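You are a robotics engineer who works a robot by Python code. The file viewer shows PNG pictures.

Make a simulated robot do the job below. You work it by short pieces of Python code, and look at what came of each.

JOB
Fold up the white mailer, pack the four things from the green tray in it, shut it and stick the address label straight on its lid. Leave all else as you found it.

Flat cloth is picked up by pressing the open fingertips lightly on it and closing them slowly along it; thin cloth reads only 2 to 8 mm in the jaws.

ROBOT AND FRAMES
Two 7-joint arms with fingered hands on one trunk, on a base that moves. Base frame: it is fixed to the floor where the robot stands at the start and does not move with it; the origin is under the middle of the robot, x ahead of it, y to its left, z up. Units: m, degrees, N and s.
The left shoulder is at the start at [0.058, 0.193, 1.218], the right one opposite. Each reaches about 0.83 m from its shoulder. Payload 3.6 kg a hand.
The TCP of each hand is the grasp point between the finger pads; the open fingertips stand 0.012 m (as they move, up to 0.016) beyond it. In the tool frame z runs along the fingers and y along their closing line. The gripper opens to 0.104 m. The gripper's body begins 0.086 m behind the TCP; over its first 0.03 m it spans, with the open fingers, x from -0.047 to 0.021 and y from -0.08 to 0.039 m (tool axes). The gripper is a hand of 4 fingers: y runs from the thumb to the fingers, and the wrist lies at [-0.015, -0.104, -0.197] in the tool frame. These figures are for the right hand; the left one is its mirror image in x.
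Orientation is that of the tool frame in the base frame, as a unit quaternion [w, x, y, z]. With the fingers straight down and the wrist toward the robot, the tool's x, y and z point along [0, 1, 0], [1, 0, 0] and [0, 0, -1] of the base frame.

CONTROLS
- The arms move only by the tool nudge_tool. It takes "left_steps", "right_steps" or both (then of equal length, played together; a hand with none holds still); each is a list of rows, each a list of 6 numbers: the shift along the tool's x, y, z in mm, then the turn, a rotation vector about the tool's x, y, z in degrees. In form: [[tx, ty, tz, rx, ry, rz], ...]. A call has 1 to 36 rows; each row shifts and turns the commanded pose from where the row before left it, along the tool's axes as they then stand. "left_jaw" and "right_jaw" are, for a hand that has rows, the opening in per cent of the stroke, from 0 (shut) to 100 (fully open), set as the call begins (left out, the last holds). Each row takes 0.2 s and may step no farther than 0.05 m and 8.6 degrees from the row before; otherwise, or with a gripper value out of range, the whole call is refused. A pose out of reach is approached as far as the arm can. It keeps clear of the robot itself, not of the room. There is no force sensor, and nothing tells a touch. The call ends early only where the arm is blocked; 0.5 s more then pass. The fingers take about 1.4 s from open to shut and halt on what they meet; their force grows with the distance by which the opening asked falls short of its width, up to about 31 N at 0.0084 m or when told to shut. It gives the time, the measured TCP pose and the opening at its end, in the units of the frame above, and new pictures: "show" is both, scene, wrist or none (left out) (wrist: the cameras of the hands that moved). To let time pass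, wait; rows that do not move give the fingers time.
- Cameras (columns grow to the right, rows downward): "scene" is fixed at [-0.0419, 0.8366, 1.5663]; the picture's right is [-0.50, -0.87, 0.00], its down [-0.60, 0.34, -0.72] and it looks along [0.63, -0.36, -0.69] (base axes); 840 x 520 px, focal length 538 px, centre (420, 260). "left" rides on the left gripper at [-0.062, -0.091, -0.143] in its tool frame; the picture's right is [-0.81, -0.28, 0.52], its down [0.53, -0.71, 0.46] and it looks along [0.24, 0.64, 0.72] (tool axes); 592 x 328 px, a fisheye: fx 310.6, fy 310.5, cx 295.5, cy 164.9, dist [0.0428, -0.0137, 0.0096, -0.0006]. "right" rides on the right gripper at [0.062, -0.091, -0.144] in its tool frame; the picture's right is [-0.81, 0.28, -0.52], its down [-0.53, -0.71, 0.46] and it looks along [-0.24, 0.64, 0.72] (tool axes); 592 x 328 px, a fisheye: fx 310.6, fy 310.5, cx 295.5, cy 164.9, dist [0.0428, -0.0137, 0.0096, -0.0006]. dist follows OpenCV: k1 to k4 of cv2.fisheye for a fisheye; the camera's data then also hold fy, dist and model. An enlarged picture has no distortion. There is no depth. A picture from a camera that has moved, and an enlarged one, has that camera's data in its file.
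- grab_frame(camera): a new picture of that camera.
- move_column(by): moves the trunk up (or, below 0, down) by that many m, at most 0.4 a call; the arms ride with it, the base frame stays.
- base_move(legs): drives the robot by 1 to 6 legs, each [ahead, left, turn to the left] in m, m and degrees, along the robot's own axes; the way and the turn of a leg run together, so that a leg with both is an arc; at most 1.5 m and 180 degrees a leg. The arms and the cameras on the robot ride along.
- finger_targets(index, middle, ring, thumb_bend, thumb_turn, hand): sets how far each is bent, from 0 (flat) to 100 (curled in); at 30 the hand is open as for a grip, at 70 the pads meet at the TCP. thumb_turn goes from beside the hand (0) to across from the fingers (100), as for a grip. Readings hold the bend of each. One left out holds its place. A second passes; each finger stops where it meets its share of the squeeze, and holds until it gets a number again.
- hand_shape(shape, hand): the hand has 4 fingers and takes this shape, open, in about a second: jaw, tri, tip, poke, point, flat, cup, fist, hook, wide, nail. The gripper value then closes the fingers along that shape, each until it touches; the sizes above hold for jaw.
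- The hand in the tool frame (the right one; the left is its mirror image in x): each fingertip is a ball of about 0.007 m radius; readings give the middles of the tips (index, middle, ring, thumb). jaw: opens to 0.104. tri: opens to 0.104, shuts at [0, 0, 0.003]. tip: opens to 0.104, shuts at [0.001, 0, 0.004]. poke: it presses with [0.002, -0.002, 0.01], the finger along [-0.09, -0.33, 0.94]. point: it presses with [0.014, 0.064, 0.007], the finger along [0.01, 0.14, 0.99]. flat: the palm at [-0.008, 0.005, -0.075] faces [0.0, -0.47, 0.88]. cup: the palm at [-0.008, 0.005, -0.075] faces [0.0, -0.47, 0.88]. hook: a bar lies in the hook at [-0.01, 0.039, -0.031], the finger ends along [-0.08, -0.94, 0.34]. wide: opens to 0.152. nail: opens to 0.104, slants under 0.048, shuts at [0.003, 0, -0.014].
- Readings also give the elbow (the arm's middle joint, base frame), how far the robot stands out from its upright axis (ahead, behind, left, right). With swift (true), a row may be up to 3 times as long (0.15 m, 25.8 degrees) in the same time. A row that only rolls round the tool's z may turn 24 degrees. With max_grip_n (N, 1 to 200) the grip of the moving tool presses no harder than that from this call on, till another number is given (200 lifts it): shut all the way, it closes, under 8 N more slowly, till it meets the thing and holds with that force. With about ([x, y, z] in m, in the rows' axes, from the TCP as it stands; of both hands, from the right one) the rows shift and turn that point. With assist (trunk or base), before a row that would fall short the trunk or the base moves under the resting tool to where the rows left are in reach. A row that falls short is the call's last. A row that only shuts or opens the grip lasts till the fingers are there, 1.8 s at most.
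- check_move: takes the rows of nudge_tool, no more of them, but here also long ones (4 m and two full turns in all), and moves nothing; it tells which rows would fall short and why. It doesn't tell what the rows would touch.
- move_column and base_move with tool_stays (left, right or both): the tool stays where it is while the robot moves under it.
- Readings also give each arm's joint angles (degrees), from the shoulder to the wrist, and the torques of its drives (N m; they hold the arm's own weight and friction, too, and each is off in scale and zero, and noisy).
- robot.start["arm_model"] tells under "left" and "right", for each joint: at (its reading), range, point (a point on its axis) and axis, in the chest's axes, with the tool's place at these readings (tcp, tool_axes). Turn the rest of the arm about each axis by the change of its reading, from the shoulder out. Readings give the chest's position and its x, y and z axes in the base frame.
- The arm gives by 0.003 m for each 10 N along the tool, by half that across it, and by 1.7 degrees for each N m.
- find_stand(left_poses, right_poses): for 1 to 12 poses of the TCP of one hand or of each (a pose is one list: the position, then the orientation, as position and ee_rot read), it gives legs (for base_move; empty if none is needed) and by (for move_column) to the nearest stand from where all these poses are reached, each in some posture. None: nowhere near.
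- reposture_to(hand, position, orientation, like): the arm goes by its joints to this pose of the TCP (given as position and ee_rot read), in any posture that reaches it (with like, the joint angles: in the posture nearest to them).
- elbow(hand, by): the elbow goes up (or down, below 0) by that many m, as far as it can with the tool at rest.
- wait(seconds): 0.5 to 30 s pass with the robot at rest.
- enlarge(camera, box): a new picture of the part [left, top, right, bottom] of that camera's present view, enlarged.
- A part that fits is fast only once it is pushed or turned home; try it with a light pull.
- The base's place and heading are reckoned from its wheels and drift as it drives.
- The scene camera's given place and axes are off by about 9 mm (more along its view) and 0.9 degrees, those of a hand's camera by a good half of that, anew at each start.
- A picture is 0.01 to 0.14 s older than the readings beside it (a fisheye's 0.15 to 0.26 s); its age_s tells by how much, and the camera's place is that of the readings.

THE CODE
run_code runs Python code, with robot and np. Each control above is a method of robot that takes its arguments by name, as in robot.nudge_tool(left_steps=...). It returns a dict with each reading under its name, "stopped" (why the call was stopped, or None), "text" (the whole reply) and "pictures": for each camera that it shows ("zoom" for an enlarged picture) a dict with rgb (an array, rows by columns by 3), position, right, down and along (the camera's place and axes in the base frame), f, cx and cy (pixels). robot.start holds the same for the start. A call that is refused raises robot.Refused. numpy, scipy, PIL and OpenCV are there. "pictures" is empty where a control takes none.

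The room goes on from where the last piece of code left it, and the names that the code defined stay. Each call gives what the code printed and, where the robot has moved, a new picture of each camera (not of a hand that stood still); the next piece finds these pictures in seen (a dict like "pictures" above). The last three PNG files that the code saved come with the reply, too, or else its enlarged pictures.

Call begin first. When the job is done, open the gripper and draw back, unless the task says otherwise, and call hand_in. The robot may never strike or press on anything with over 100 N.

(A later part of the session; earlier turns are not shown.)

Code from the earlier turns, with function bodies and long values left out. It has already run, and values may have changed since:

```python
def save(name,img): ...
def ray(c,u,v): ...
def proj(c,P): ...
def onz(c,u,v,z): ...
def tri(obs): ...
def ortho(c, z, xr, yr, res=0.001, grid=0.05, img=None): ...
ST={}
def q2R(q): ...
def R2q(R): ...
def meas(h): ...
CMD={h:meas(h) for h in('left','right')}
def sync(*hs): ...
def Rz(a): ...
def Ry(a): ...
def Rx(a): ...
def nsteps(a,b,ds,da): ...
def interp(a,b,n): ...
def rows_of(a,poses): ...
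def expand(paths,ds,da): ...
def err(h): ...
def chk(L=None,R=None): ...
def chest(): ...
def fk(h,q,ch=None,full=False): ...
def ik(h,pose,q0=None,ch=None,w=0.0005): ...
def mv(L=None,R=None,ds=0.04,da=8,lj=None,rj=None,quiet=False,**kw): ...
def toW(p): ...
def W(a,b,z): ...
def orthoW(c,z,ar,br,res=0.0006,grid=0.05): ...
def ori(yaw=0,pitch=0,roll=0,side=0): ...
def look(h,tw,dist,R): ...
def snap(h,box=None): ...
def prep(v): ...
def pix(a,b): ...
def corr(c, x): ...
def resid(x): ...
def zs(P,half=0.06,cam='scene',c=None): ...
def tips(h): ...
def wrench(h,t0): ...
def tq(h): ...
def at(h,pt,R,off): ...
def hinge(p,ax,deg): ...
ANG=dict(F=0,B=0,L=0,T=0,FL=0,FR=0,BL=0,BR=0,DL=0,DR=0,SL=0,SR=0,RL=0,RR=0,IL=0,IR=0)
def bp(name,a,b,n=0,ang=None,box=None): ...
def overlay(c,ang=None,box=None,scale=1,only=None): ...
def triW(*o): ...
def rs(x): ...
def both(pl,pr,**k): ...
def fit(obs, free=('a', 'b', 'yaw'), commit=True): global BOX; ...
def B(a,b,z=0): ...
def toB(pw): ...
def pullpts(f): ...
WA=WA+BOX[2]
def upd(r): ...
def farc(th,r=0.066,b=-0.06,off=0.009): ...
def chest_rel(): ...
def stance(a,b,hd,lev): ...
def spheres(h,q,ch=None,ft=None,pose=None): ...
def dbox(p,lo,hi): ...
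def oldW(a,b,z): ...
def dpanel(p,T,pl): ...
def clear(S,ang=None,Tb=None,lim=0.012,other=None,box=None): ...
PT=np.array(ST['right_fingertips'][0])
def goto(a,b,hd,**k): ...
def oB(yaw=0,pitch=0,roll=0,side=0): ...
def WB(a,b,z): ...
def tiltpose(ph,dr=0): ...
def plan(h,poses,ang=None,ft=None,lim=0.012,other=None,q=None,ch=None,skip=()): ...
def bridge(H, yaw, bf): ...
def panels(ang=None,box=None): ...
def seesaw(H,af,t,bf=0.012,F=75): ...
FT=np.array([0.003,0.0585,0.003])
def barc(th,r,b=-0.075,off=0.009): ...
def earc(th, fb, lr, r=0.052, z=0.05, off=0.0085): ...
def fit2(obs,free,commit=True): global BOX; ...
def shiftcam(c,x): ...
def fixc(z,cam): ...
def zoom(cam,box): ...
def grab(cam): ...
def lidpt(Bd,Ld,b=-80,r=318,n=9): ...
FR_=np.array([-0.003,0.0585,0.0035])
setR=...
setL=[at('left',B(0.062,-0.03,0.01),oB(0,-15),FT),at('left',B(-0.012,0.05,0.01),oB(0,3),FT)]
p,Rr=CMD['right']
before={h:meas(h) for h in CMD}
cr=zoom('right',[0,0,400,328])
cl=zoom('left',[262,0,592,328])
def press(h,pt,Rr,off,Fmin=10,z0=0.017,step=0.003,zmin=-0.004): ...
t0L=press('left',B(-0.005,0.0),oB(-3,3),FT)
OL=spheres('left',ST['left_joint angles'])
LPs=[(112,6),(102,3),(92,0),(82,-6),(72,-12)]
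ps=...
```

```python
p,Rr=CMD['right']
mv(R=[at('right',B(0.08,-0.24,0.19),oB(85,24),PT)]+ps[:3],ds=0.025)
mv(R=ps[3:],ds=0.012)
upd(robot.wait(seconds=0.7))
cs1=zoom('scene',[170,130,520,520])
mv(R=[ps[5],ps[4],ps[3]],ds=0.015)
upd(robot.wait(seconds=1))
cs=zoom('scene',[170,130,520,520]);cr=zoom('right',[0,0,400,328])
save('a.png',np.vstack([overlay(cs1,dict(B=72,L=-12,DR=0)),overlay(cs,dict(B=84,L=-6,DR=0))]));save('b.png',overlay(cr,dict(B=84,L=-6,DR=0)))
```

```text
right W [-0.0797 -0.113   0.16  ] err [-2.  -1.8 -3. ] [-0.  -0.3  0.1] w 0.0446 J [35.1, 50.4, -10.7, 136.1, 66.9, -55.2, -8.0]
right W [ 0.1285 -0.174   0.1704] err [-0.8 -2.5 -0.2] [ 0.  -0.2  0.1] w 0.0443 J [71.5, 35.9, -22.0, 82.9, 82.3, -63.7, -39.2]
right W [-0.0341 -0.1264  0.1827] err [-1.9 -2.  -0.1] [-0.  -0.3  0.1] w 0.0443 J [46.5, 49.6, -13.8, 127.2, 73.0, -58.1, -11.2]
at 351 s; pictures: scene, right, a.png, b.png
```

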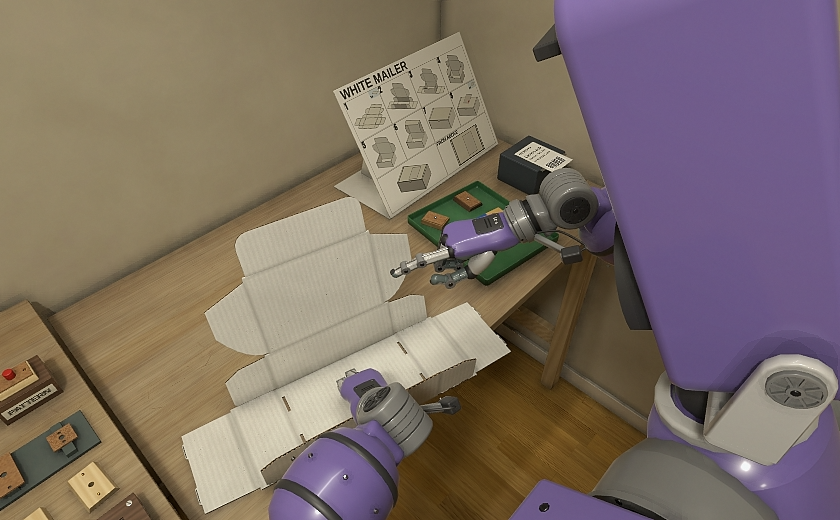

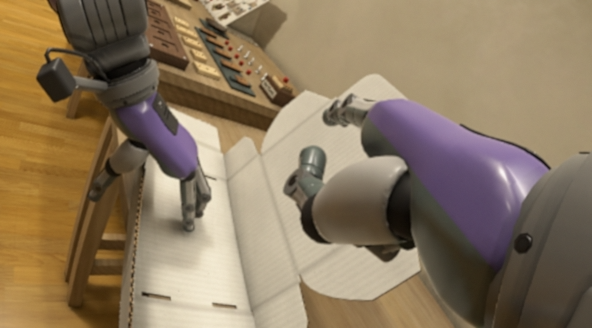

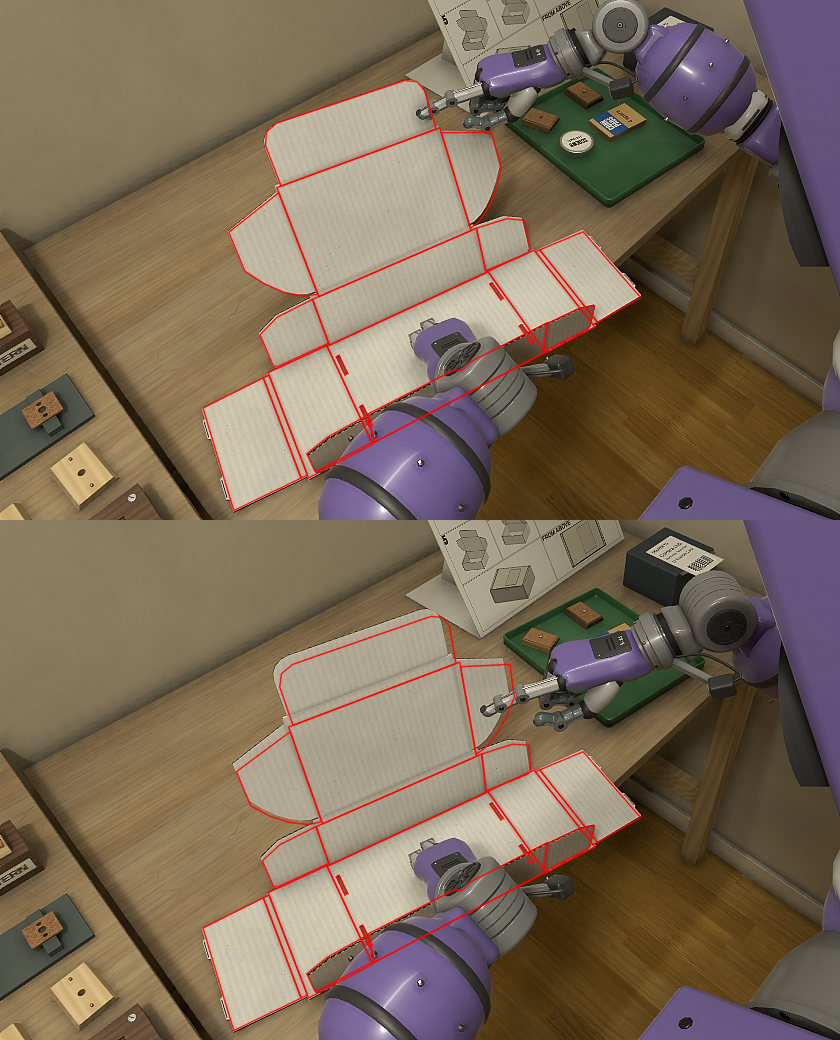

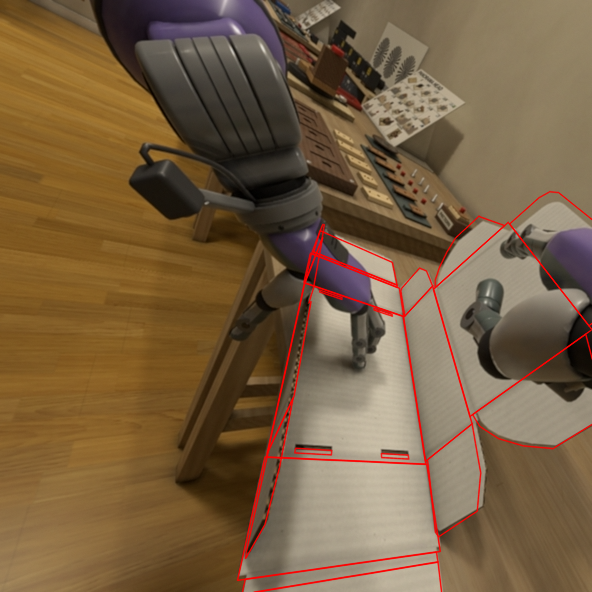

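```python
ANG.update(B=82,L=-8,DR=0,BR=2)
E=[(-14,98,.024),(0,98,.023),(15,96,.023),(30,94,.024),(45,92,.026),(60,90,.028),(75,88,.03),(90,85,.03),(105,82,.03),(118,80,.03),(127,78,.03)]
def earR(th,y,z,fb=1,pit=5): return at('right',earc(th,fb,-1,r=0.054,z=z),oB(y,pit),PT)
ap=[at('right',B(0.0,-0.24,0.2),oB(78,20),PT),at('right',B(0.10,-0.22,0.14),oB(92,12),PT),at('right',B(0.105,-0.20,0.06),oB(96,6),PT)]
plan('right',ap+[earR(*e) for e in E[::2]],ang=[None]*3+[dict(BR=max(2,e[0])) for e in E[::2]],other=OL,lim=0.015,skip=('idxtip-BR',))
```

```text
r 0 [23, 65, 11, 109, 112, -65, -55]  {}
  r 1 [74, 47, -27, 65, 100, -87, -75]  {}
  r 2 [77, 40, -33, 53, 93, -85, -85]  {}
  r 3 [77, 34, -36, 49, 90, -82, -87]  {'idx-BR': 13}
  r 4 [68, 40, -34, 64, 91, -78, -79]  {'idx-BR': 0, 'idxtip-SR': 11, 'idxtip-table': 14}
  r 5 [61, 45, -32, 79, 90, -73, -68]  {'idx-BR': 4, 'idxtip-SR': 14}
  r 6 [56, 46, -32, 89, 87, -67, -57]  {'idx-BR': 6}
  r 7 [54, 46, -34, 96, 80, -62, -45]  {'idx-BR': 6}
  r 8 [55, 44, -35, 98, 74, -60, -37]  {'idx-BR': 6}
at 351 s; pictures: none, as the robot has not moved
```

```python
def earR(th,y,z,fb=1,pit=5): return at('right',earc(th,fb,-1,r=0.054,z=z),oB(y,pit,0,10*max(0,1-th/80)),PT)
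mv(R=ap,ds=0.025)
mv(R=earR(*E[0]),ds=0.012);print(toB(tips('right')[0]),toB(earc(-14,1,-1,r=0.054,z=0.024)));t0=tq('right')
mv(R=[earR(*e) for e in E[1:5]],ds=0.006,da=4);print(wrench('right',t0),wrench('left',t0L))
upd(robot.wait(seconds=0.5))
cs=zoom('scene',[330,250,500,400]);cr=zoom('right',[0,0,400,328])
save('a.png',np.hstack([overlay(cs,dict(BR=45,B=86)),overlay(cr,dict(BR=45,B=86))[:520]]))
```

```text
right W [ 0.0629 -0.2906  0.0336] err [-0.6 -0.1  1.1] [-0.   0.1  0. ] w 0.0443 J [75.4, 37.8, -28.3, 53.0, 88.4, -87.4, -84.4]
right W [ 0.0659 -0.2545 -0.0032] err [ 1.  -0.8  0.4] [-0.1  0.  -0.2] w 0.0443 J [90.8, 22.4, -35.1, 15.6, 83.1, -91.8, -95.6]
[ 0.1008 -0.1674  0.0225] [ 0.0987 -0.1633  0.024 ]
right W [ 0.0104 -0.2331 -0.0003] err [ 0.6 -0.5  0.4] [ 0.1 -0.3  0. ] w 0.0436 J [61.4, 40.8, -28.4, 75.3, 88.0, -79.1, -67.1]
[ 0.2005  1.6138 -4.672 ] [ 2.5191 -0.3412 10.9168]
at 364 s; pictures: scene, right, a.png
```

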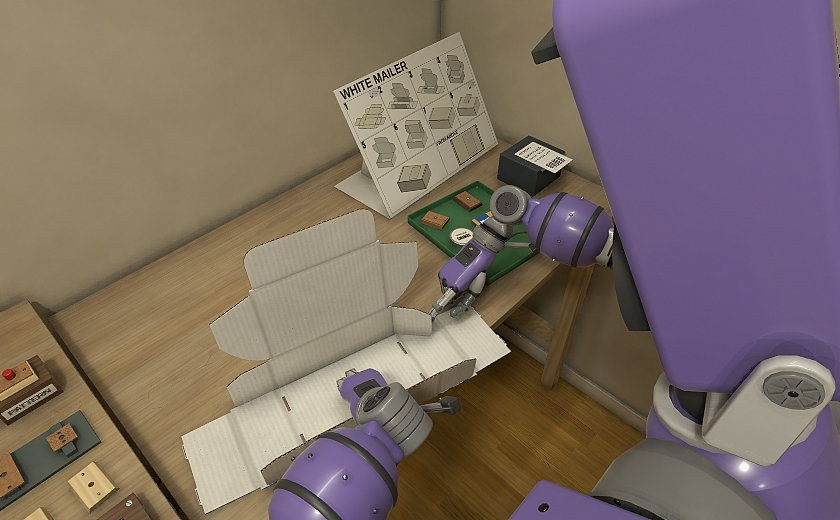

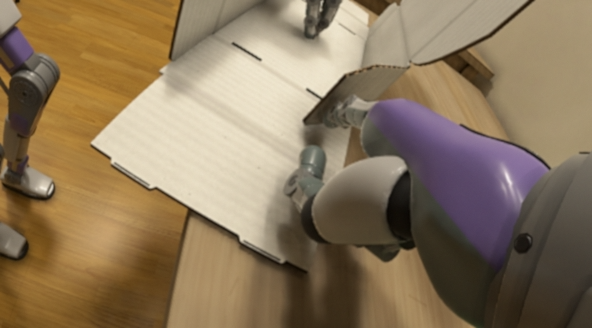

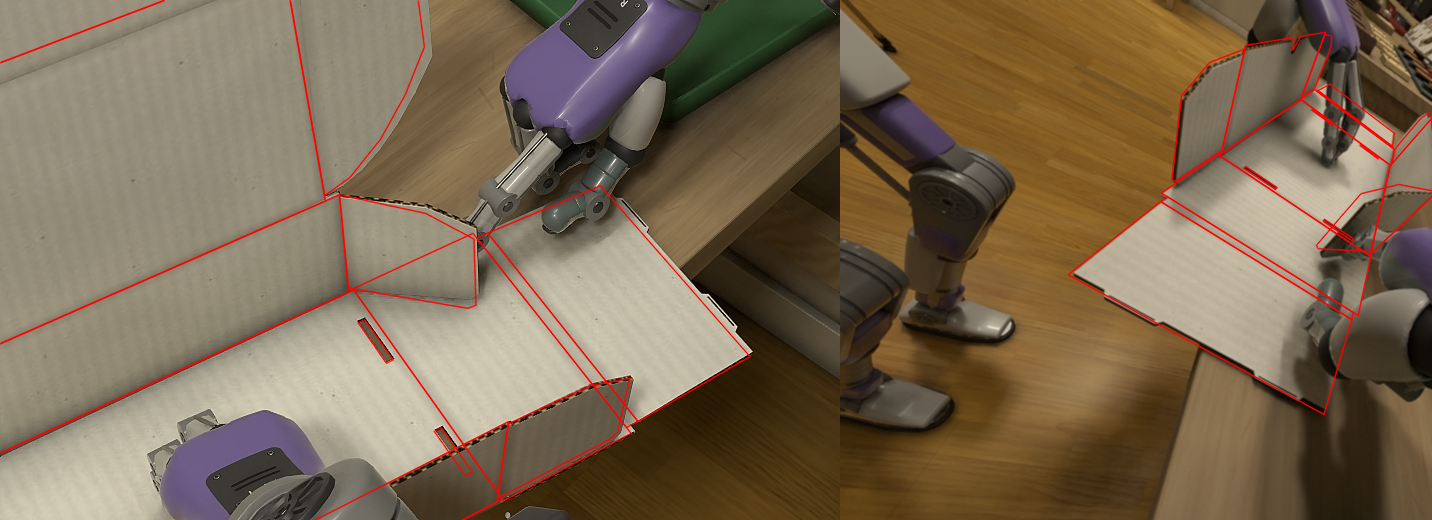

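```python
mv(R=[earR(*e) for e in E[5:]],ds=0.006,da=4);print(wrench('left',t0L))
upd(robot.wait(seconds=0.7))
cs1=zoom('scene',[330,270,470,390])
mv(R=[earR(110,80,.03),earR(90,82,.03),earR(70,84,.035),earR(50,84,.045)],ds=0.008,da=4)
upd(robot.wait(seconds=0.7))
cs=zoom('scene',[330,270,470,390])
save('a.png',np.hstack([overlay(cs1,dict(BR=127,B=86)),overlay(cs,dict(BR=88,B=86))]))
```

```text
right W [-0.0041 -0.1561  0.0046] err [0.6 0.2 0.5] [ 0.3 -0.1 -0. ] w 0.0434 J [51.6, 40.4, -28.8, 98.3, 71.1, -64.5, -38.5]
[ 2.862  -0.3134 10.8788]
right W [-0.0022 -0.2275  0.0195] err [ 0.2 -0.8  1.1] [ 0.2 -0.5 -0.1] w 0.0443 J [55.1, 45.2, -24.9, 88.0, 86.0, -73.1, -54.2]
at 375 s; pictures: scene, right, a.png
```

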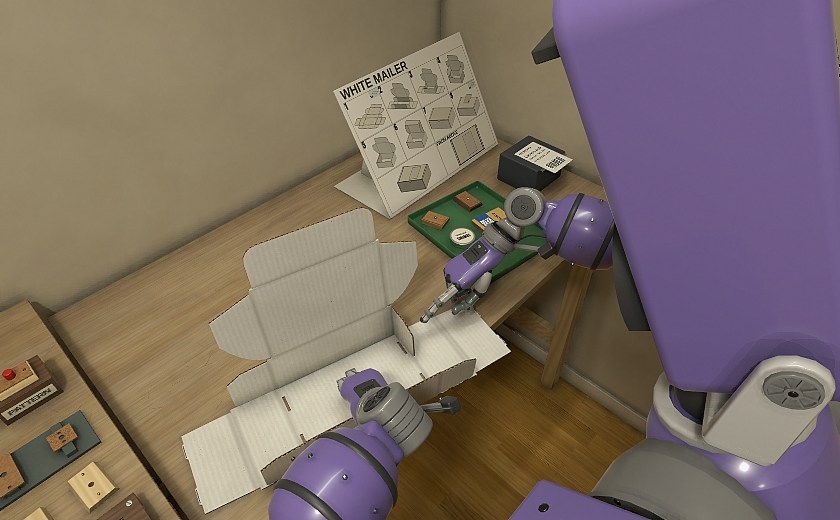

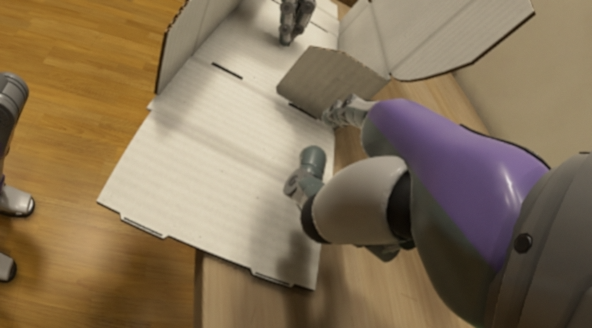

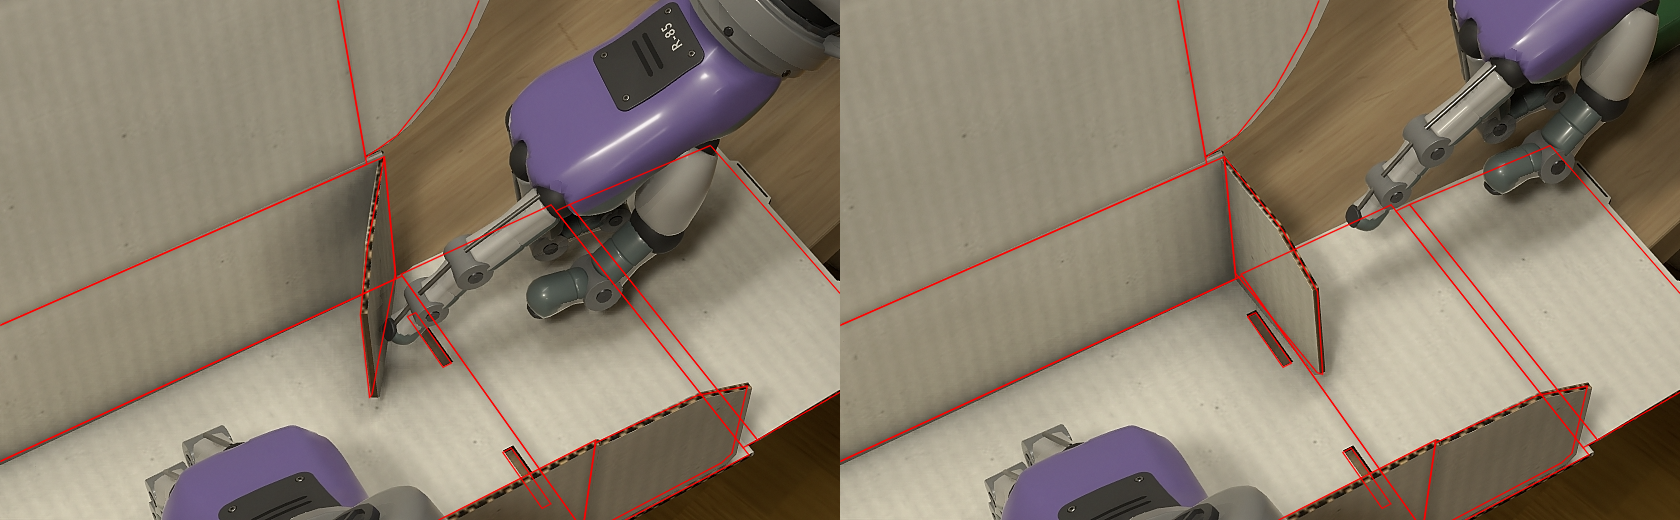

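```python
ANG.update(B=85,BR=88)
EF=[(-16,50,.024),(0,50,.023),(15,54,.023),(30,58,.024),(45,62,.025),(60,66,.026),(75,70,.027),(90,75,.028),(105,80,.028),(118,85,.028),(127,88,.028)]
def earF(th,y,z,pit=5): return at('right',earc(th,-1,-1,r=0.054,z=z),oB(y,pit),PT)
ap=[at('right',B(0.0,-0.2,0.11),oB(75,5),PT),at('right',B(-0.10,-0.17,0.11),oB(50,5),PT)]
plan('right',ap+[earF(*e) for e in EF[::2]],ang=[None]*2+[dict(FR=max(0,e[0])) for e in EF[::2]],other=OL,lim=0.015,skip=('idxtip-FR',))
```

```text
r 0 [36, 63, -11, 114, 89, -63, -37]  {}
  r 1 [47, 85, -51, 142, 40, -36, 36] IKERR 0.045 {}
  r 2 [36, 75, -56, 141, 9, -42, 50]  {}
  r 3 [43, 77, -57, 134, 23, -34, 38]  {'idx-FR': 3, 'idxtip-SR': 10}
  r 4 [56, 74, -63, 126, 48, -30, 12]  {'idx-FR': 5, 'idxtip-SR': 12}
  r 5 [66, 69, -67, 117, 68, -32, -10]  {'idx-FR': 6, 'idxtip-SR': 14}
  r 6 [72, 62, -69, 109, 84, -38, -30]  {'idx-FR': 6, 'idxtip-base': 15}
  r 7 [75, 57, -69, 103, 91, -44, -42]  {'idx-FR': 6, 'idxtip-base': 15}
at 375 s; pictures: none, as the robot has not moved
```

```python
EF=[(-16,62,.024),(0,62,.023),(15,62,.023),(30,63,.024),(45,65,.025),(60,68,.026),(75,71,.027),(90,75,.028),(105,80,.028),(118,85,.028),(127,88,.028)]
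ap=[at('right',B(0.0,-0.205,0.045),oB(80,5),PT),at('right',B(-0.098,-0.205,0.035),oB(66,5),PT)]
plan('right',ap+[earF(*e) for e in EF[:3]],ang=[None]*2+[dict(FR=max(0,e[0])) for e in EF[:3]],other=OL,lim=0.015,skip=('idxtip-FR',))
mv(R=ap+[earF(*EF[0])],ds=0.02);print(toB(tips('right')[0]))
mv(R=[earF(*e) for e in EF[1:5]],ds=0.006,da=4);print(wrench('left',t0L))
upd(robot.wait(seconds=0.5))
cs=zoom('scene',[380,300,520,420]);cl=zoom('left',[262,0,592,328])
save('a.png',np.hstack([overlay(cs,dict(FR=45)),overlay(cl,dict(FR=45))[:520]]))
```

```text
r 0 [36, 57, -16, 103, 89, -63, -52]  {}
  r 1 [-6, 68, 2, 132, 66, -38, -19]  {}
  r 2 [6, 58, -11, 135, 48, -47, -6]  {'idx-FR': 14}
  r 3 [9, 59, -11, 132, 51, -46, -8]  {'idx-FR': 0, 'idxtip-SR': 12}
  r 4 [12, 59, -13, 130, 54, -46, -9]  {'idx-FR': 2, 'idxtip-SR': 10}
right W [-0.1738 -0.1821 -0.003 ] err [-1.8 -2.3 -1.1] [-0.1 -0.2  0. ] w 0.0443 J [4.0, 54.0, -7.4, 134.9, 48.9, -49.5, -9.9]
[-0.1015 -0.1673  0.02  ]
right W [-0.1122 -0.1936 -0.001 ] err [ 0.9  0.1 -0.1] [ 0.1 -0.3 -0. ] w 0.0439 J [21.1, 54.1, -14.5, 123.6, 60.3, -52.3, -18.2]
[ 2.3971  0.1661 11.3784]
at 385 s; pictures: scene, right, a.png
```

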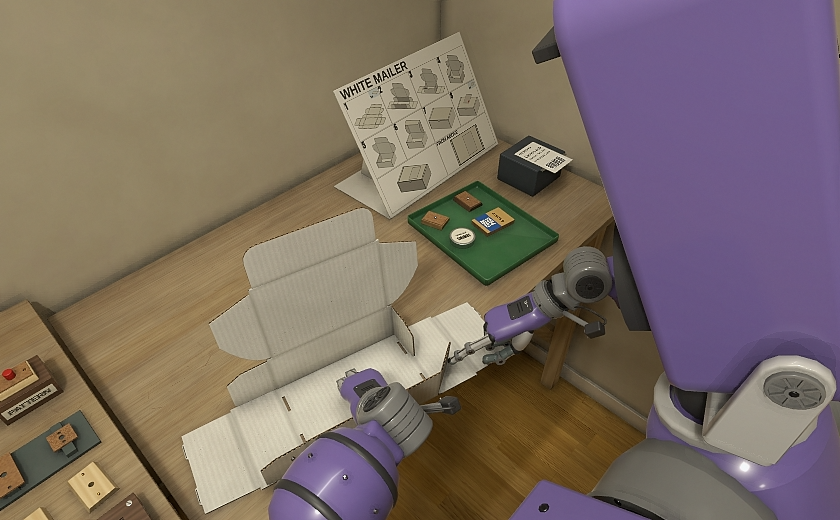

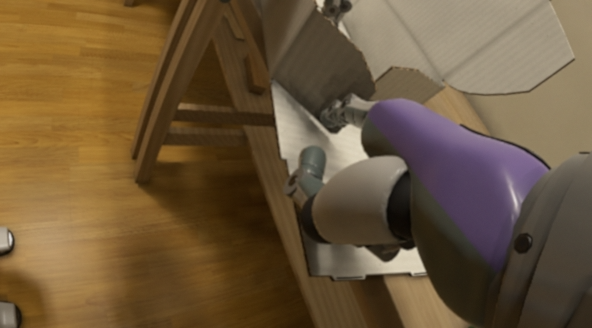

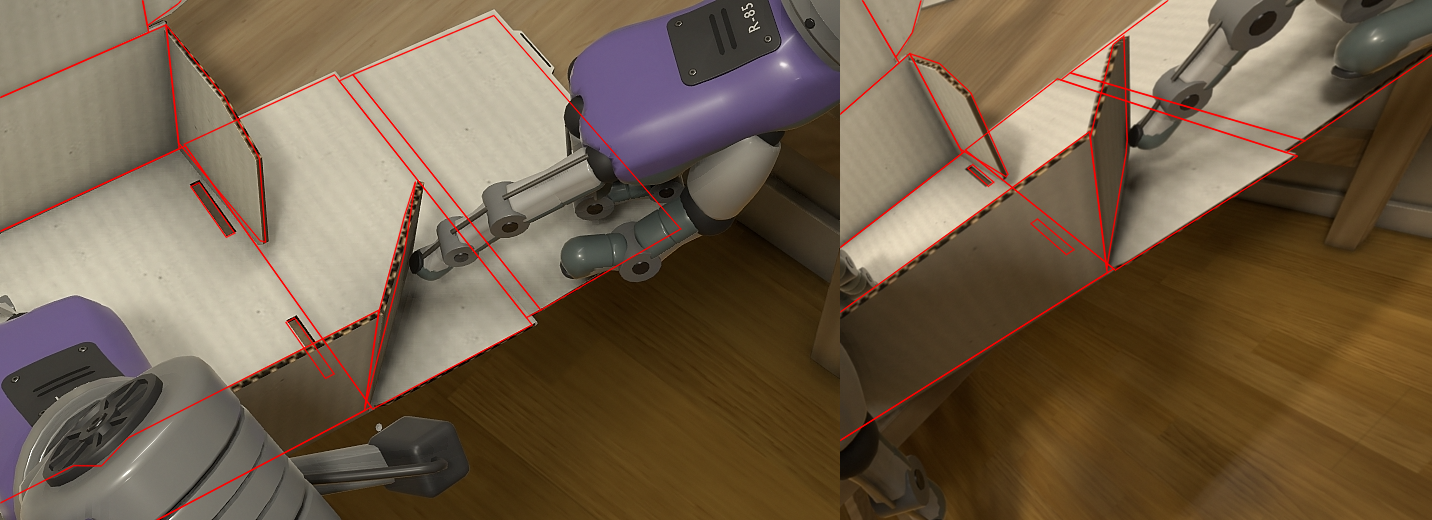

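```python
mv(R=[earF(*e) for e in EF[5:]],ds=0.006,da=4);print(wrench('left',t0L))
upd(robot.wait(seconds=0.7))
mv(R=[earF(110,85,.03),earF(90,80,.03),earF(70,78,.035),earF(50,78,.045)],ds=0.008,da=4)
upd(robot.wait(seconds=0.7))
cs=zoom('scene',[370,290,490,410]);cl=zoom('left',[300,0,592,250])
save('a.png',np.hstack([overlay(cs,dict(FR=88)),overlay(cl,dict(FR=88))[:520]]))
```

```text
right W [-0.0455 -0.145   0.0013] err [ 0.2 -0.7 -0.8] [0.  0.1 0.1] w 0.044 J [48.8, 42.5, -29.7, 103.0, 75.6, -67.1, -45.1]
[ 2.7303 -0.2968 11.3921]
right W [-0.0916 -0.2023  0.0208] err [ 1.3 -1.6  1.7] [ 0.2 -0.2 -0.1] w 0.044 J [32.0, 56.2, -18.0, 116.5, 77.4, -58.1, -36.3]
at 396 s; pictures: scene, right, a.png
```

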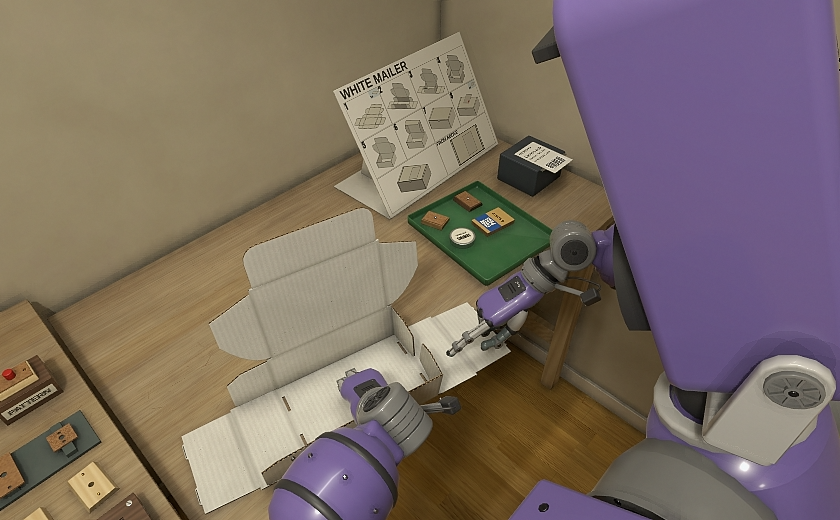

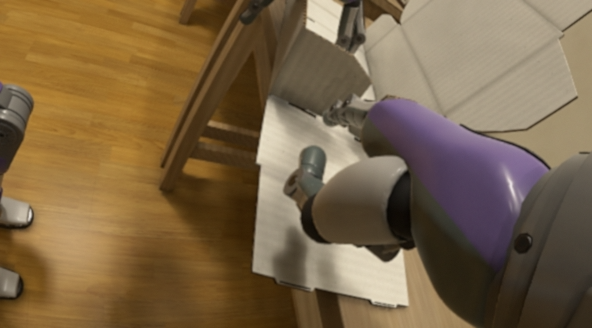

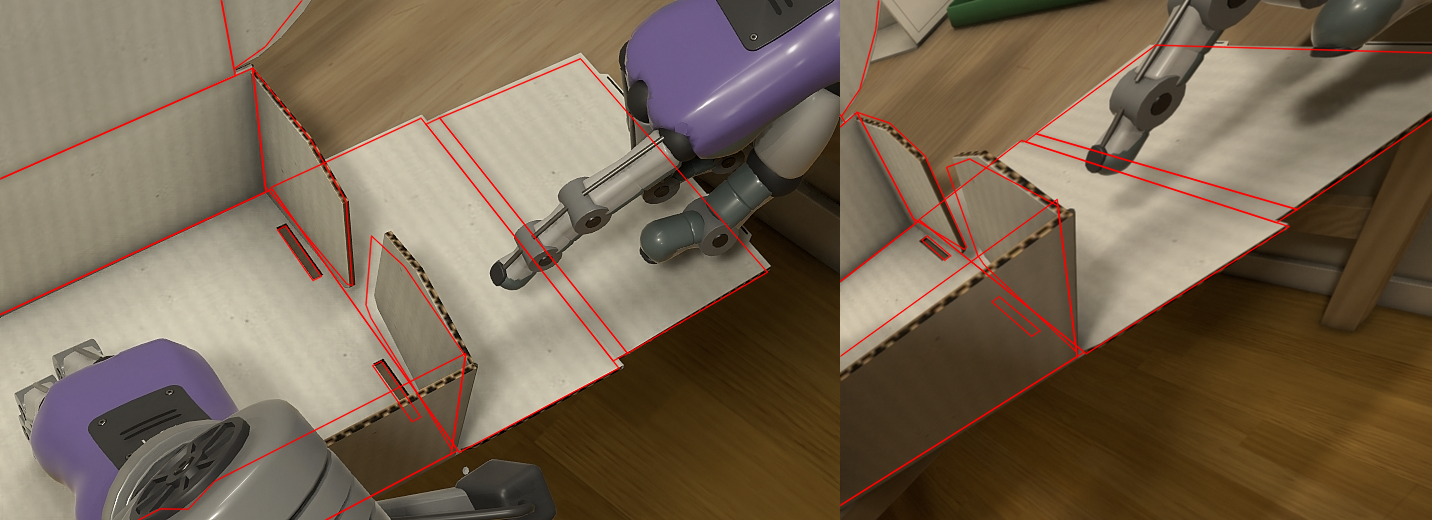

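```python
ANG.update(F=81,FR=86)
ps=[at('right',B(0.03,-0.19,0.06),oB(85,15),PT),at('right',B(0.105,-0.17,0.06),oB(95,24),PT),at('right',B(0.103,-0.095,0.06),oB(98,24),PT),at('right',B(0.0815,-0.095,0.06),oB(98,24),PT)]
plan('right',ps,other=OL)
mv(R=ps[:3],ds=0.02);mv(R=ps[3],ds=0.005);print(toB(tips('right')[0]))
mv(R=[ps[2],ps[1],ps[0]],ds=0.02,quiet=True)
ps=[at('right',B(-0.105,-0.17,0.055),oB(75,15),PT),at('right',B(-0.105,-0.095,0.055),oB(72,15),PT),at('right',B(-0.0805,-0.095,0.055),oB(72,15),PT)]
plan('right',ps,other=OL)
mv(R=ps[:2],ds=0.02);mv(R=ps[2],ds=0.005);print(toB(tips('right')[0]))
mv(R=[ps[1],ps[0],at('right',B(-0.06,-0.22,0.08),oB(85,20),PT)],ds=0.02,quiet=True)
upd(robot.wait(seconds=0.7));ANG.update(F=90,B=89)
cs=zoom('scene',[370,290,490,410]);cr=zoom('right',[100,0,400,300])
save('a.png',np.hstack([overlay(cs),overlay(cr)[:520]]))
```

```text
r 0 [45, 50, -18, 88, 99, -67, -69]  {}
  r 1 [76, 31, -26, 35, 102, -86, -100]  {}
  r 2 [80, 23, -29, 31, 99, -83, -99]  {}
  r 3 [73, 27, -28, 47, 100, -81, -92]  {'idx-DR': -6, 'idx-B': -5, 'idx-L': -5, 'idxtip-B': -4, 'idx-BR': -3, 'idxtip-BR': 9, 'idxtip-L': 10}
right W [ 0.0961 -0.1784  0.0069] err [ 0.9 -1.6  0.4] [ 0.2  0.  -0.2] w 0.044 J [79.8, 22.5, -25.5, 31.1, 95.9, -84.2, -98.9]
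right W [ 0.0758 -0.172   0.007 ] err [ 1.1 -1.1  0.5] [ 0.2  0.  -0.3] w 0.0441 J [71.5, 26.2, -24.1, 47.3, 96.7, -82.2, -91.3]
[ 0.0844 -0.0988  0.0598]
  r 0 [3, 60, -3, 126, 83, -40, -45]  {}
  r 1 [17, 49, -18, 130, 58, -46, -22]  {'idx-F': 11}
  r 2 [22, 49, -19, 126, 62, -47, -25]  {'idx-F': -7, 'idxtip-F': -6, 'idx-FR': -2, 'idxtip-FR': 7}
right W [-0.1406 -0.1178  0.015 ] err [ 1.3 -0.1  1. ] [-0.  -0.   0.1] w 0.044 J [16.6, 46.8, -15.9, 130.2, 58.3, -48.6, -24.1]
right W [-0.1175 -0.1261  0.0155] err [ 1.3 -1.7  1.5] [-0.  -0.1  0.2] w 0.0441 J [21.2, 46.9, -16.7, 126.0, 62.4, -49.1, -26.6]
[-0.0808 -0.0993  0.0552]
at 416 s; pictures: scene, right, a.png
```

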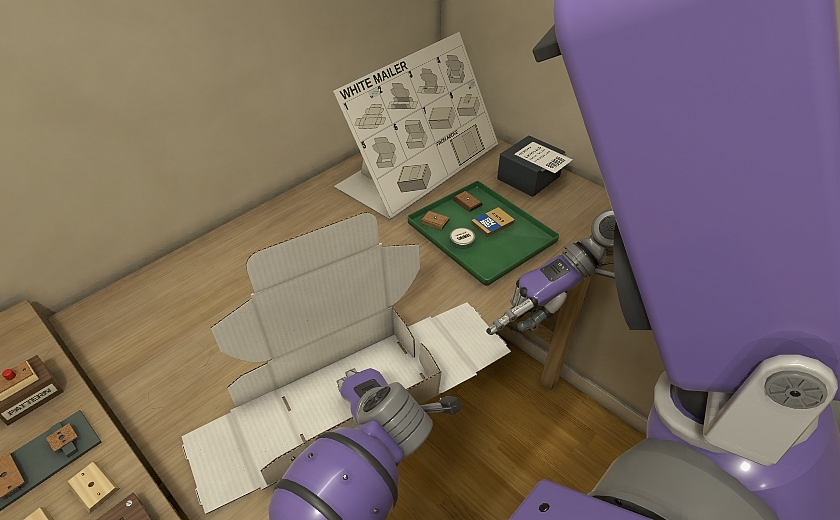

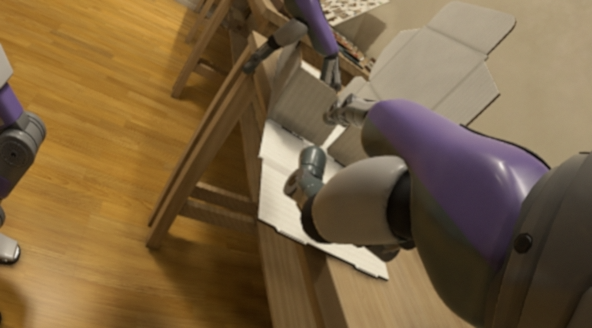

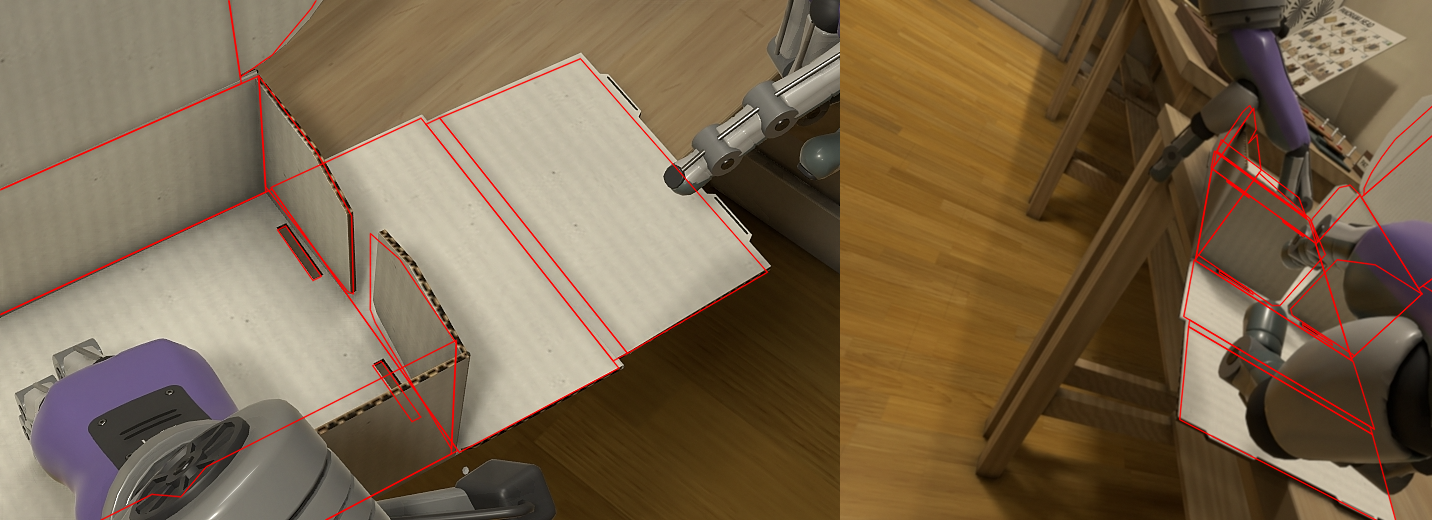

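```python
ANG.update(F=85.5,B=88,FR=84)
mv(L=at('left',B(-0.005,0.0,0.02),oB(-3,3),FT),ds=0.01,quiet=True)
mv(L=at('left',B(-0.003,0.055,0.02),oB(-3,3),FT),ds=0.015,quiet=True)
t0L=press('left',B(-0.003,0.055),oB(-3,3),FT,Fmin=12)
mv(R=at('right',B(-0.06,-0.26,0.10),oB(88,30),PT),quiet=True)
upd(robot.hand_shape(shape='jaw',hand='right'));mv(R=CMD['right'],rj=100,quiet=True);upd(robot.wait(seconds=1));print(ST['right_fingertips'])
OL=spheres('left',ST['left_joint angles'])
def sidept(lr,S,Rr,I,r,off,a):
    n='L' if lr>0 else 'R'
    return bp('I'+n,a*1000,lr*(198+r),-off,ang={'S'+n:S,'R'+n:Rr,'I'+n:I})
# S,R,I,r,off,a,pitch
SP=[(0,0,0,52,22,-.050,45),(5,4,3,52,19,-.050,45),(15,9,7,52,11,-.050,45),(30,14,11,52,9,-.048,43),(45,17,14,52,9,-.045,41),(60,17,14,52,9,-.04,38),(75,17,14,52,9,-.035,34),(90,17,14,52,9,-.03,30),(90,30,26,53,9,-.025,25),(90,40,35,54,9,-.02,20),(90,48,42,55,9,-.015,15)]
def spose(x,lr=-1,yaw=90):
    h='right' if lr<0 else 'left'
    return at(h,sidept(lr,*x[:6]),oB(-lr*yaw,x[6]),FR_*[-lr,1,1])
pre=[at('right',B(-0.05,-0.305,0.04),oB(90,45),FR_),at('right',B(-0.05,-0.305,-0.028),oB(90,45),FR_)]
plan('right',pre+[spose(x) for x in SP],ang=[None,None]+[dict(SR=x[0],RR=x[1],IR=x[2]) for x in SP],other=OL,lim=0.015)
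```

```text
press left z -0.001 F [ 1.0287  1.1594 14.7309] tips z [0.0113 0.0113 0.0153 0.0027]
[[0.0068, 0.0588, 0.0025], [-0.0112, 0.0592, 0.0038], [-0.0278, 0.0595, -0.0005], [0.0006, -0.0603, 0.0018]]
  r 0 [23, 46, 2, 72, 131, -87, -106]  {}
  r 1 [32, 40, -5, 52, 126, -92, -118]  {}
  r 2 [29, 38, -6, 65, 125, -84, -112]  {'ring-IR': -3, 'idx-IR': -2, 'mid-IR': 2, 'ringtip-table': 8, 'ringtip-IR': 10, 'ring-table': 10, 'idxtip-IR': 13}
  r 3 [27, 40, -4, 70, 127, -82, -108]  {'ring-IR': -2, 'idx-IR': -2, 'mid-IR': 2, 'ringtip-IR': 8, 'ringtip-table': 10, 'idxtip-IR': 10, 'midtip-IR': 10}
  r 4 [23, 43, -1, 81, 128, -78, -102]  {'idx-IR': -4, 'ring-IR': -3, 'mid-IR': 0, 'ringtip-IR': 1, 'midtip-IR': 2, 'idxtip-IR': 2}
  r 5 [22, 46, -1, 92, 127, -72, -93]  {'midtip-IR': 0, 'ringtip-IR': 0, 'idxtip-IR': 1, 'idx-IR': 1, 'ring-IR': 3, 'mid-IR': 5}
  r 6 [24, 48, -3, 100, 124, -66, -84]  {'midtip-IR': 0, 'idxtip-IR': 1, 'ringtip-IR': 2, 'idx-IR': 8, 'ring-IR': 10, 'mid-IR': 11}
  r 7 [29, 49, -7, 105, 119, -61, -76]  {'midtip-IR': 0, 'idxtip-IR': 1, 'ringtip-IR': 2, 'idx-IR': 11, 'mid-IR': 13, 'ring-IR': 14}
  r 8 [37, 50, -15, 108, 112, -57, -66]  {'midtip-IR': 0, 'idxtip-IR': 1, 'ringtip-IR': 3, 'idx-IR': 14}
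  r 9 [45, 49, -23, 109, 103, -55, -56]  {'midtip-IR': 0, 'idxtip-IR': 1, 'ringtip-IR': 4}
  r 10 [51, 47, -29, 109, 96, -56, -49]  {'midtip-IR': 0, 'idxtip-IR': 2, 'ringtip-IR': 5}
  r 11 [56, 45, -34, 108, 89, -58, -44]  {'midtip-IR': 0, 'idxtip-IR': 2, 'ringtip-IR': 5}
  r 12 [60, 43, -37, 106, 84, -61, -40]  {'midtip-IR': 1, 'idxtip-IR': 2, 'ringtip-IR': 5}
at 430 s; pictures: scene, right, left
```

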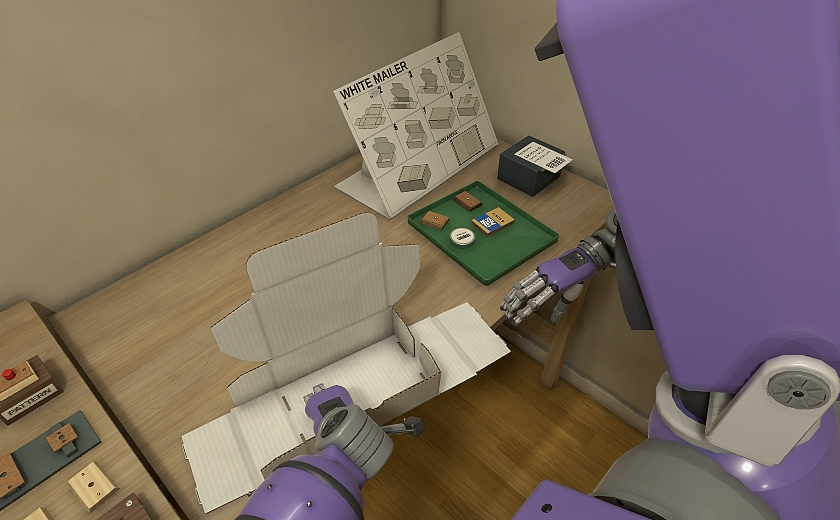

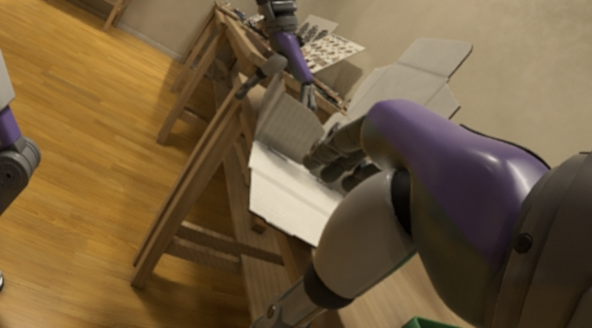

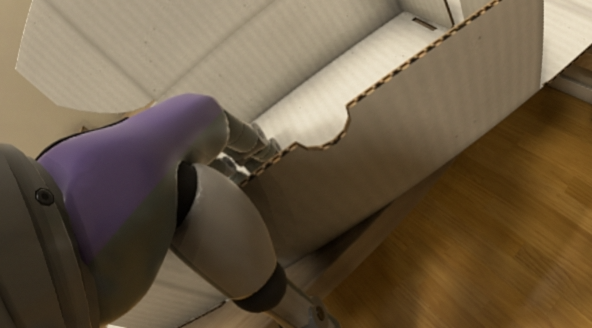

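```python
mv(R=pre,ds=0.02);t0=tq('right')
mv(R=spose(SP[0]),ds=0.008);print(wrench('right',t0),[toB(t) for t in tips('right')[:3]])
mv(R=[spose(x) for x in SP[1:5]],ds=0.008,da=4);print(wrench('left',t0L))
upd(robot.wait(seconds=0.5))
cs=zoom('scene',[370,250,530,410]);cr=zoom('right',[100,0,400,300])
A=dict(SR=45,RR=17,IR=14)
save('a.png',np.hstack([overlay(cs,A),overlay(cr,A)[:520]]))
```

```text
right W [-0.1233 -0.3024 -0.0645] err [ 2.  -1.1  2.4] [ 0.3 -0.1  0.1] w 0.0962 J [33.0, 39.3, -3.1, 51.1, 124.6, -93.9, -117.6]
right W [-0.1103 -0.2474 -0.0569] err [-0.9  0.3  2. ] [ 0.2  0.  -0.1] w 0.0962 J [28.8, 37.4, -4.3, 64.9, 124.6, -84.1, -111.3]
[-1.4104 -2.3413 -0.9122] [array([-0.0606, -0.2503, -0.017 ]), array([-0.0426, -0.2491, -0.0176]), array([-0.026 , -0.252 , -0.0143])]
right W [-0.0905 -0.2019  0.0747] err [ 0.7 -4.3  0.9] [ 0.3 -0.  -0.1] w 0.0961 J [24.0, 47.5, -1.7, 99.3, 124.0, -66.9, -84.1]
[ 3.3331 -0.3222 14.0199]
at 442 s; pictures: scene, right, a.png
```

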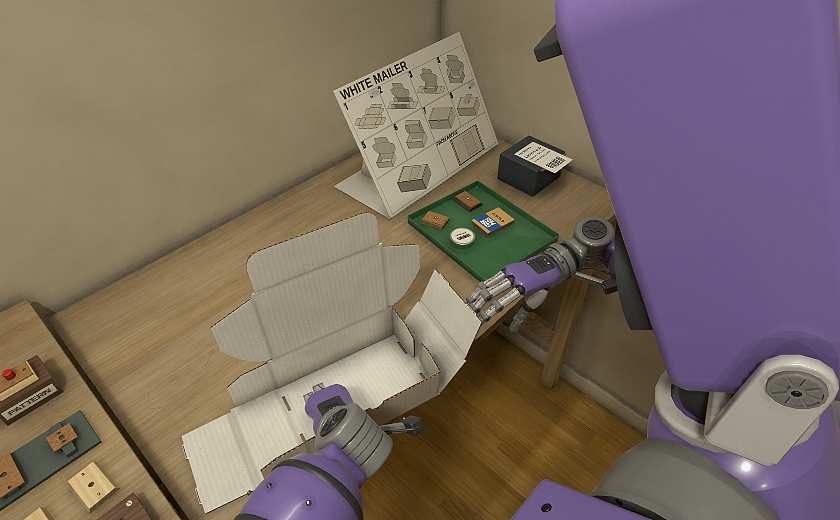

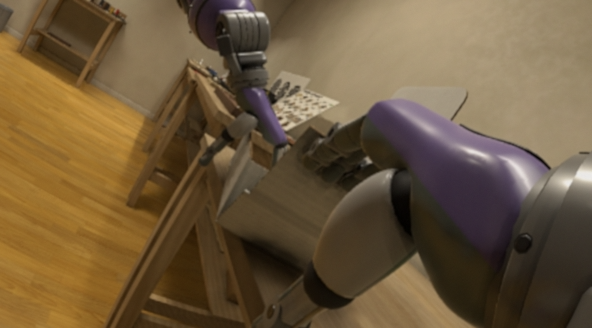

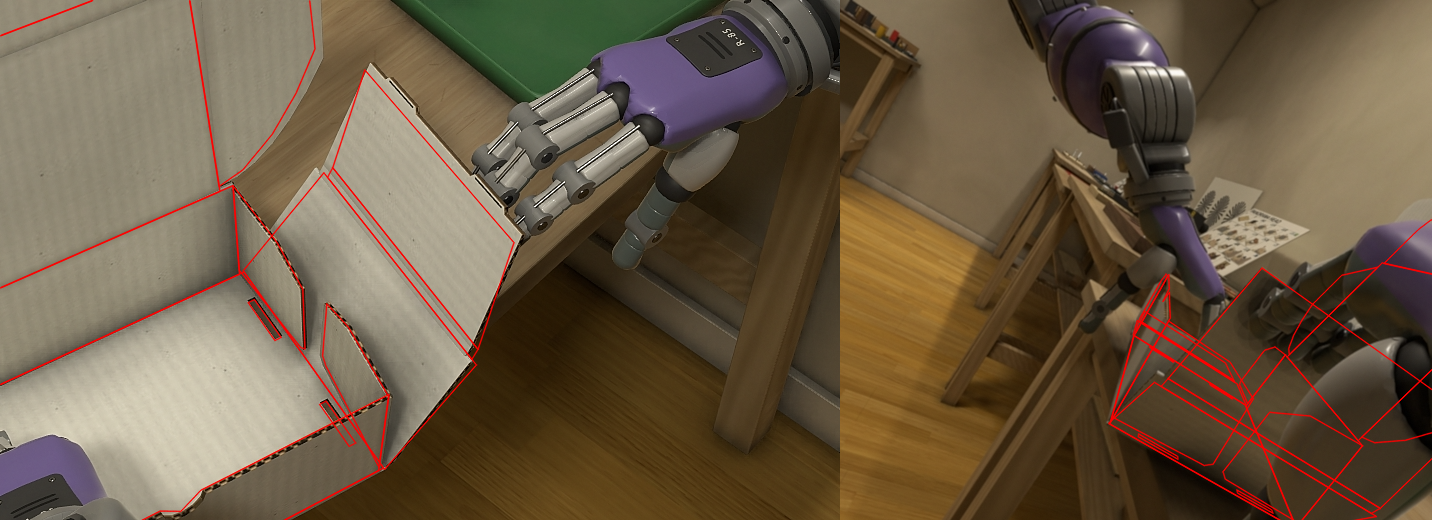

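```python
mv(R=[spose(x) for x in SP[5:8]],ds=0.008,da=4);print(wrench('left',t0L))
upd(robot.wait(seconds=0.4))
cs1=zoom('scene',[350,270,500,410])
mv(R=[spose(x) for x in SP[8:]],ds=0.007,da=4);print(wrench('left',t0L))
upd(robot.wait(seconds=0.4))
cs=zoom('scene',[350,270,500,410]);cr=zoom('right',[100,0,400,300]);cl=zoom('left',[330,0,592,200])
A=dict(SR=90,RR=48,IR=42)
save('a.png',np.hstack([overlay(cs1,dict(SR=90,RR=17,IR=14)),overlay(cs,A)]));save('b.png',np.hstack([cl['rgb'][:328],cr['rgb'][132:460]]))
```

```text
right W [-0.0493 -0.115   0.1095] err [ 1.  -2.1  2.8] [ 0.2 -0.1  0.1] w 0.1005 J [44.5, 48.1, -21.1, 109.6, 103.2, -56.4, -56.0]
[ 3.5848 -0.0371 13.7303]
Traceback (most recent call last):
  File "code80", line 3, in <module>
    upd(robot.wait(seconds=0.4))
        ~~~~~~~~~~^^^^^^^^^^^^^
Refused: 0.4 is not a number from 0.5 to 30
at 448 s; pictures: scene, right
```

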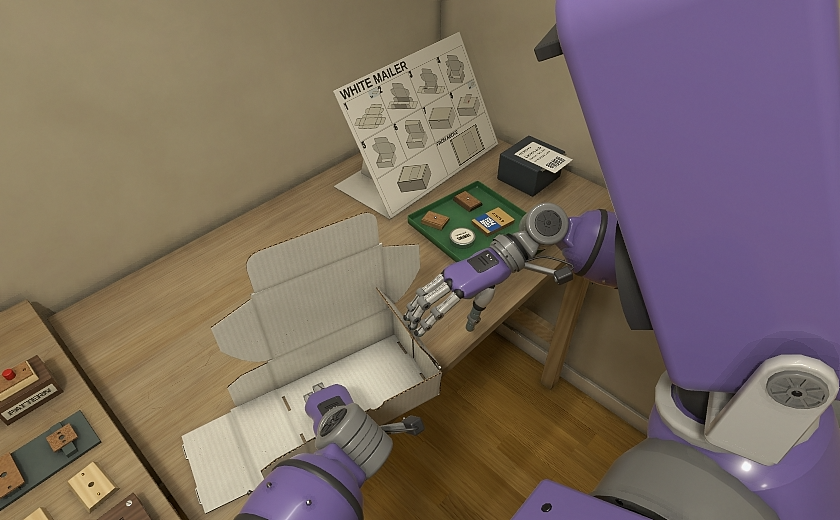

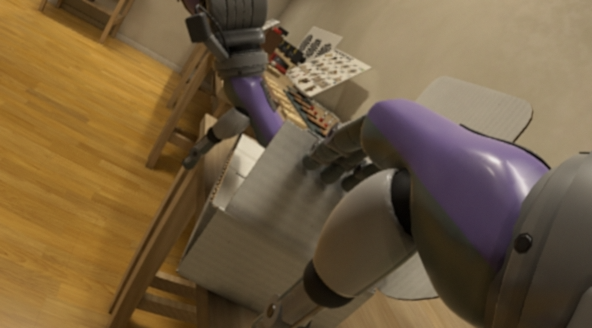

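```python
cs1=zoom('scene',[350,270,500,410])
mv(R=[spose(x) for x in SP[8:]],ds=0.007,da=4);print(wrench('left',t0L))
upd(robot.wait(seconds=0.5))
cs=zoom('scene',[350,270,500,410]);cr=zoom('right',[100,0,400,300]);cl=zoom('left',[330,0,592,200])
A=dict(SR=90,RR=48,IR=42)
save('a.png',np.hstack([overlay(cs1,dict(SR=90,RR=17,IR=14)),overlay(cs,A)]));save('b.png',np.hstack([cl['rgb'][:328],cr['rgb'][132:460]]))
```

```text
right W [-0.0259 -0.0863  0.081 ] err [ 0.6 -2.1  2.1] [ 0.3 -0.1  0. ] w 0.1007 J [58.7, 42.4, -34.9, 106.3, 84.2, -62.6, -40.2]
[ 4.4373 -0.837  12.9625]
at 455 s; pictures: scene, right, a.png, b.png
```

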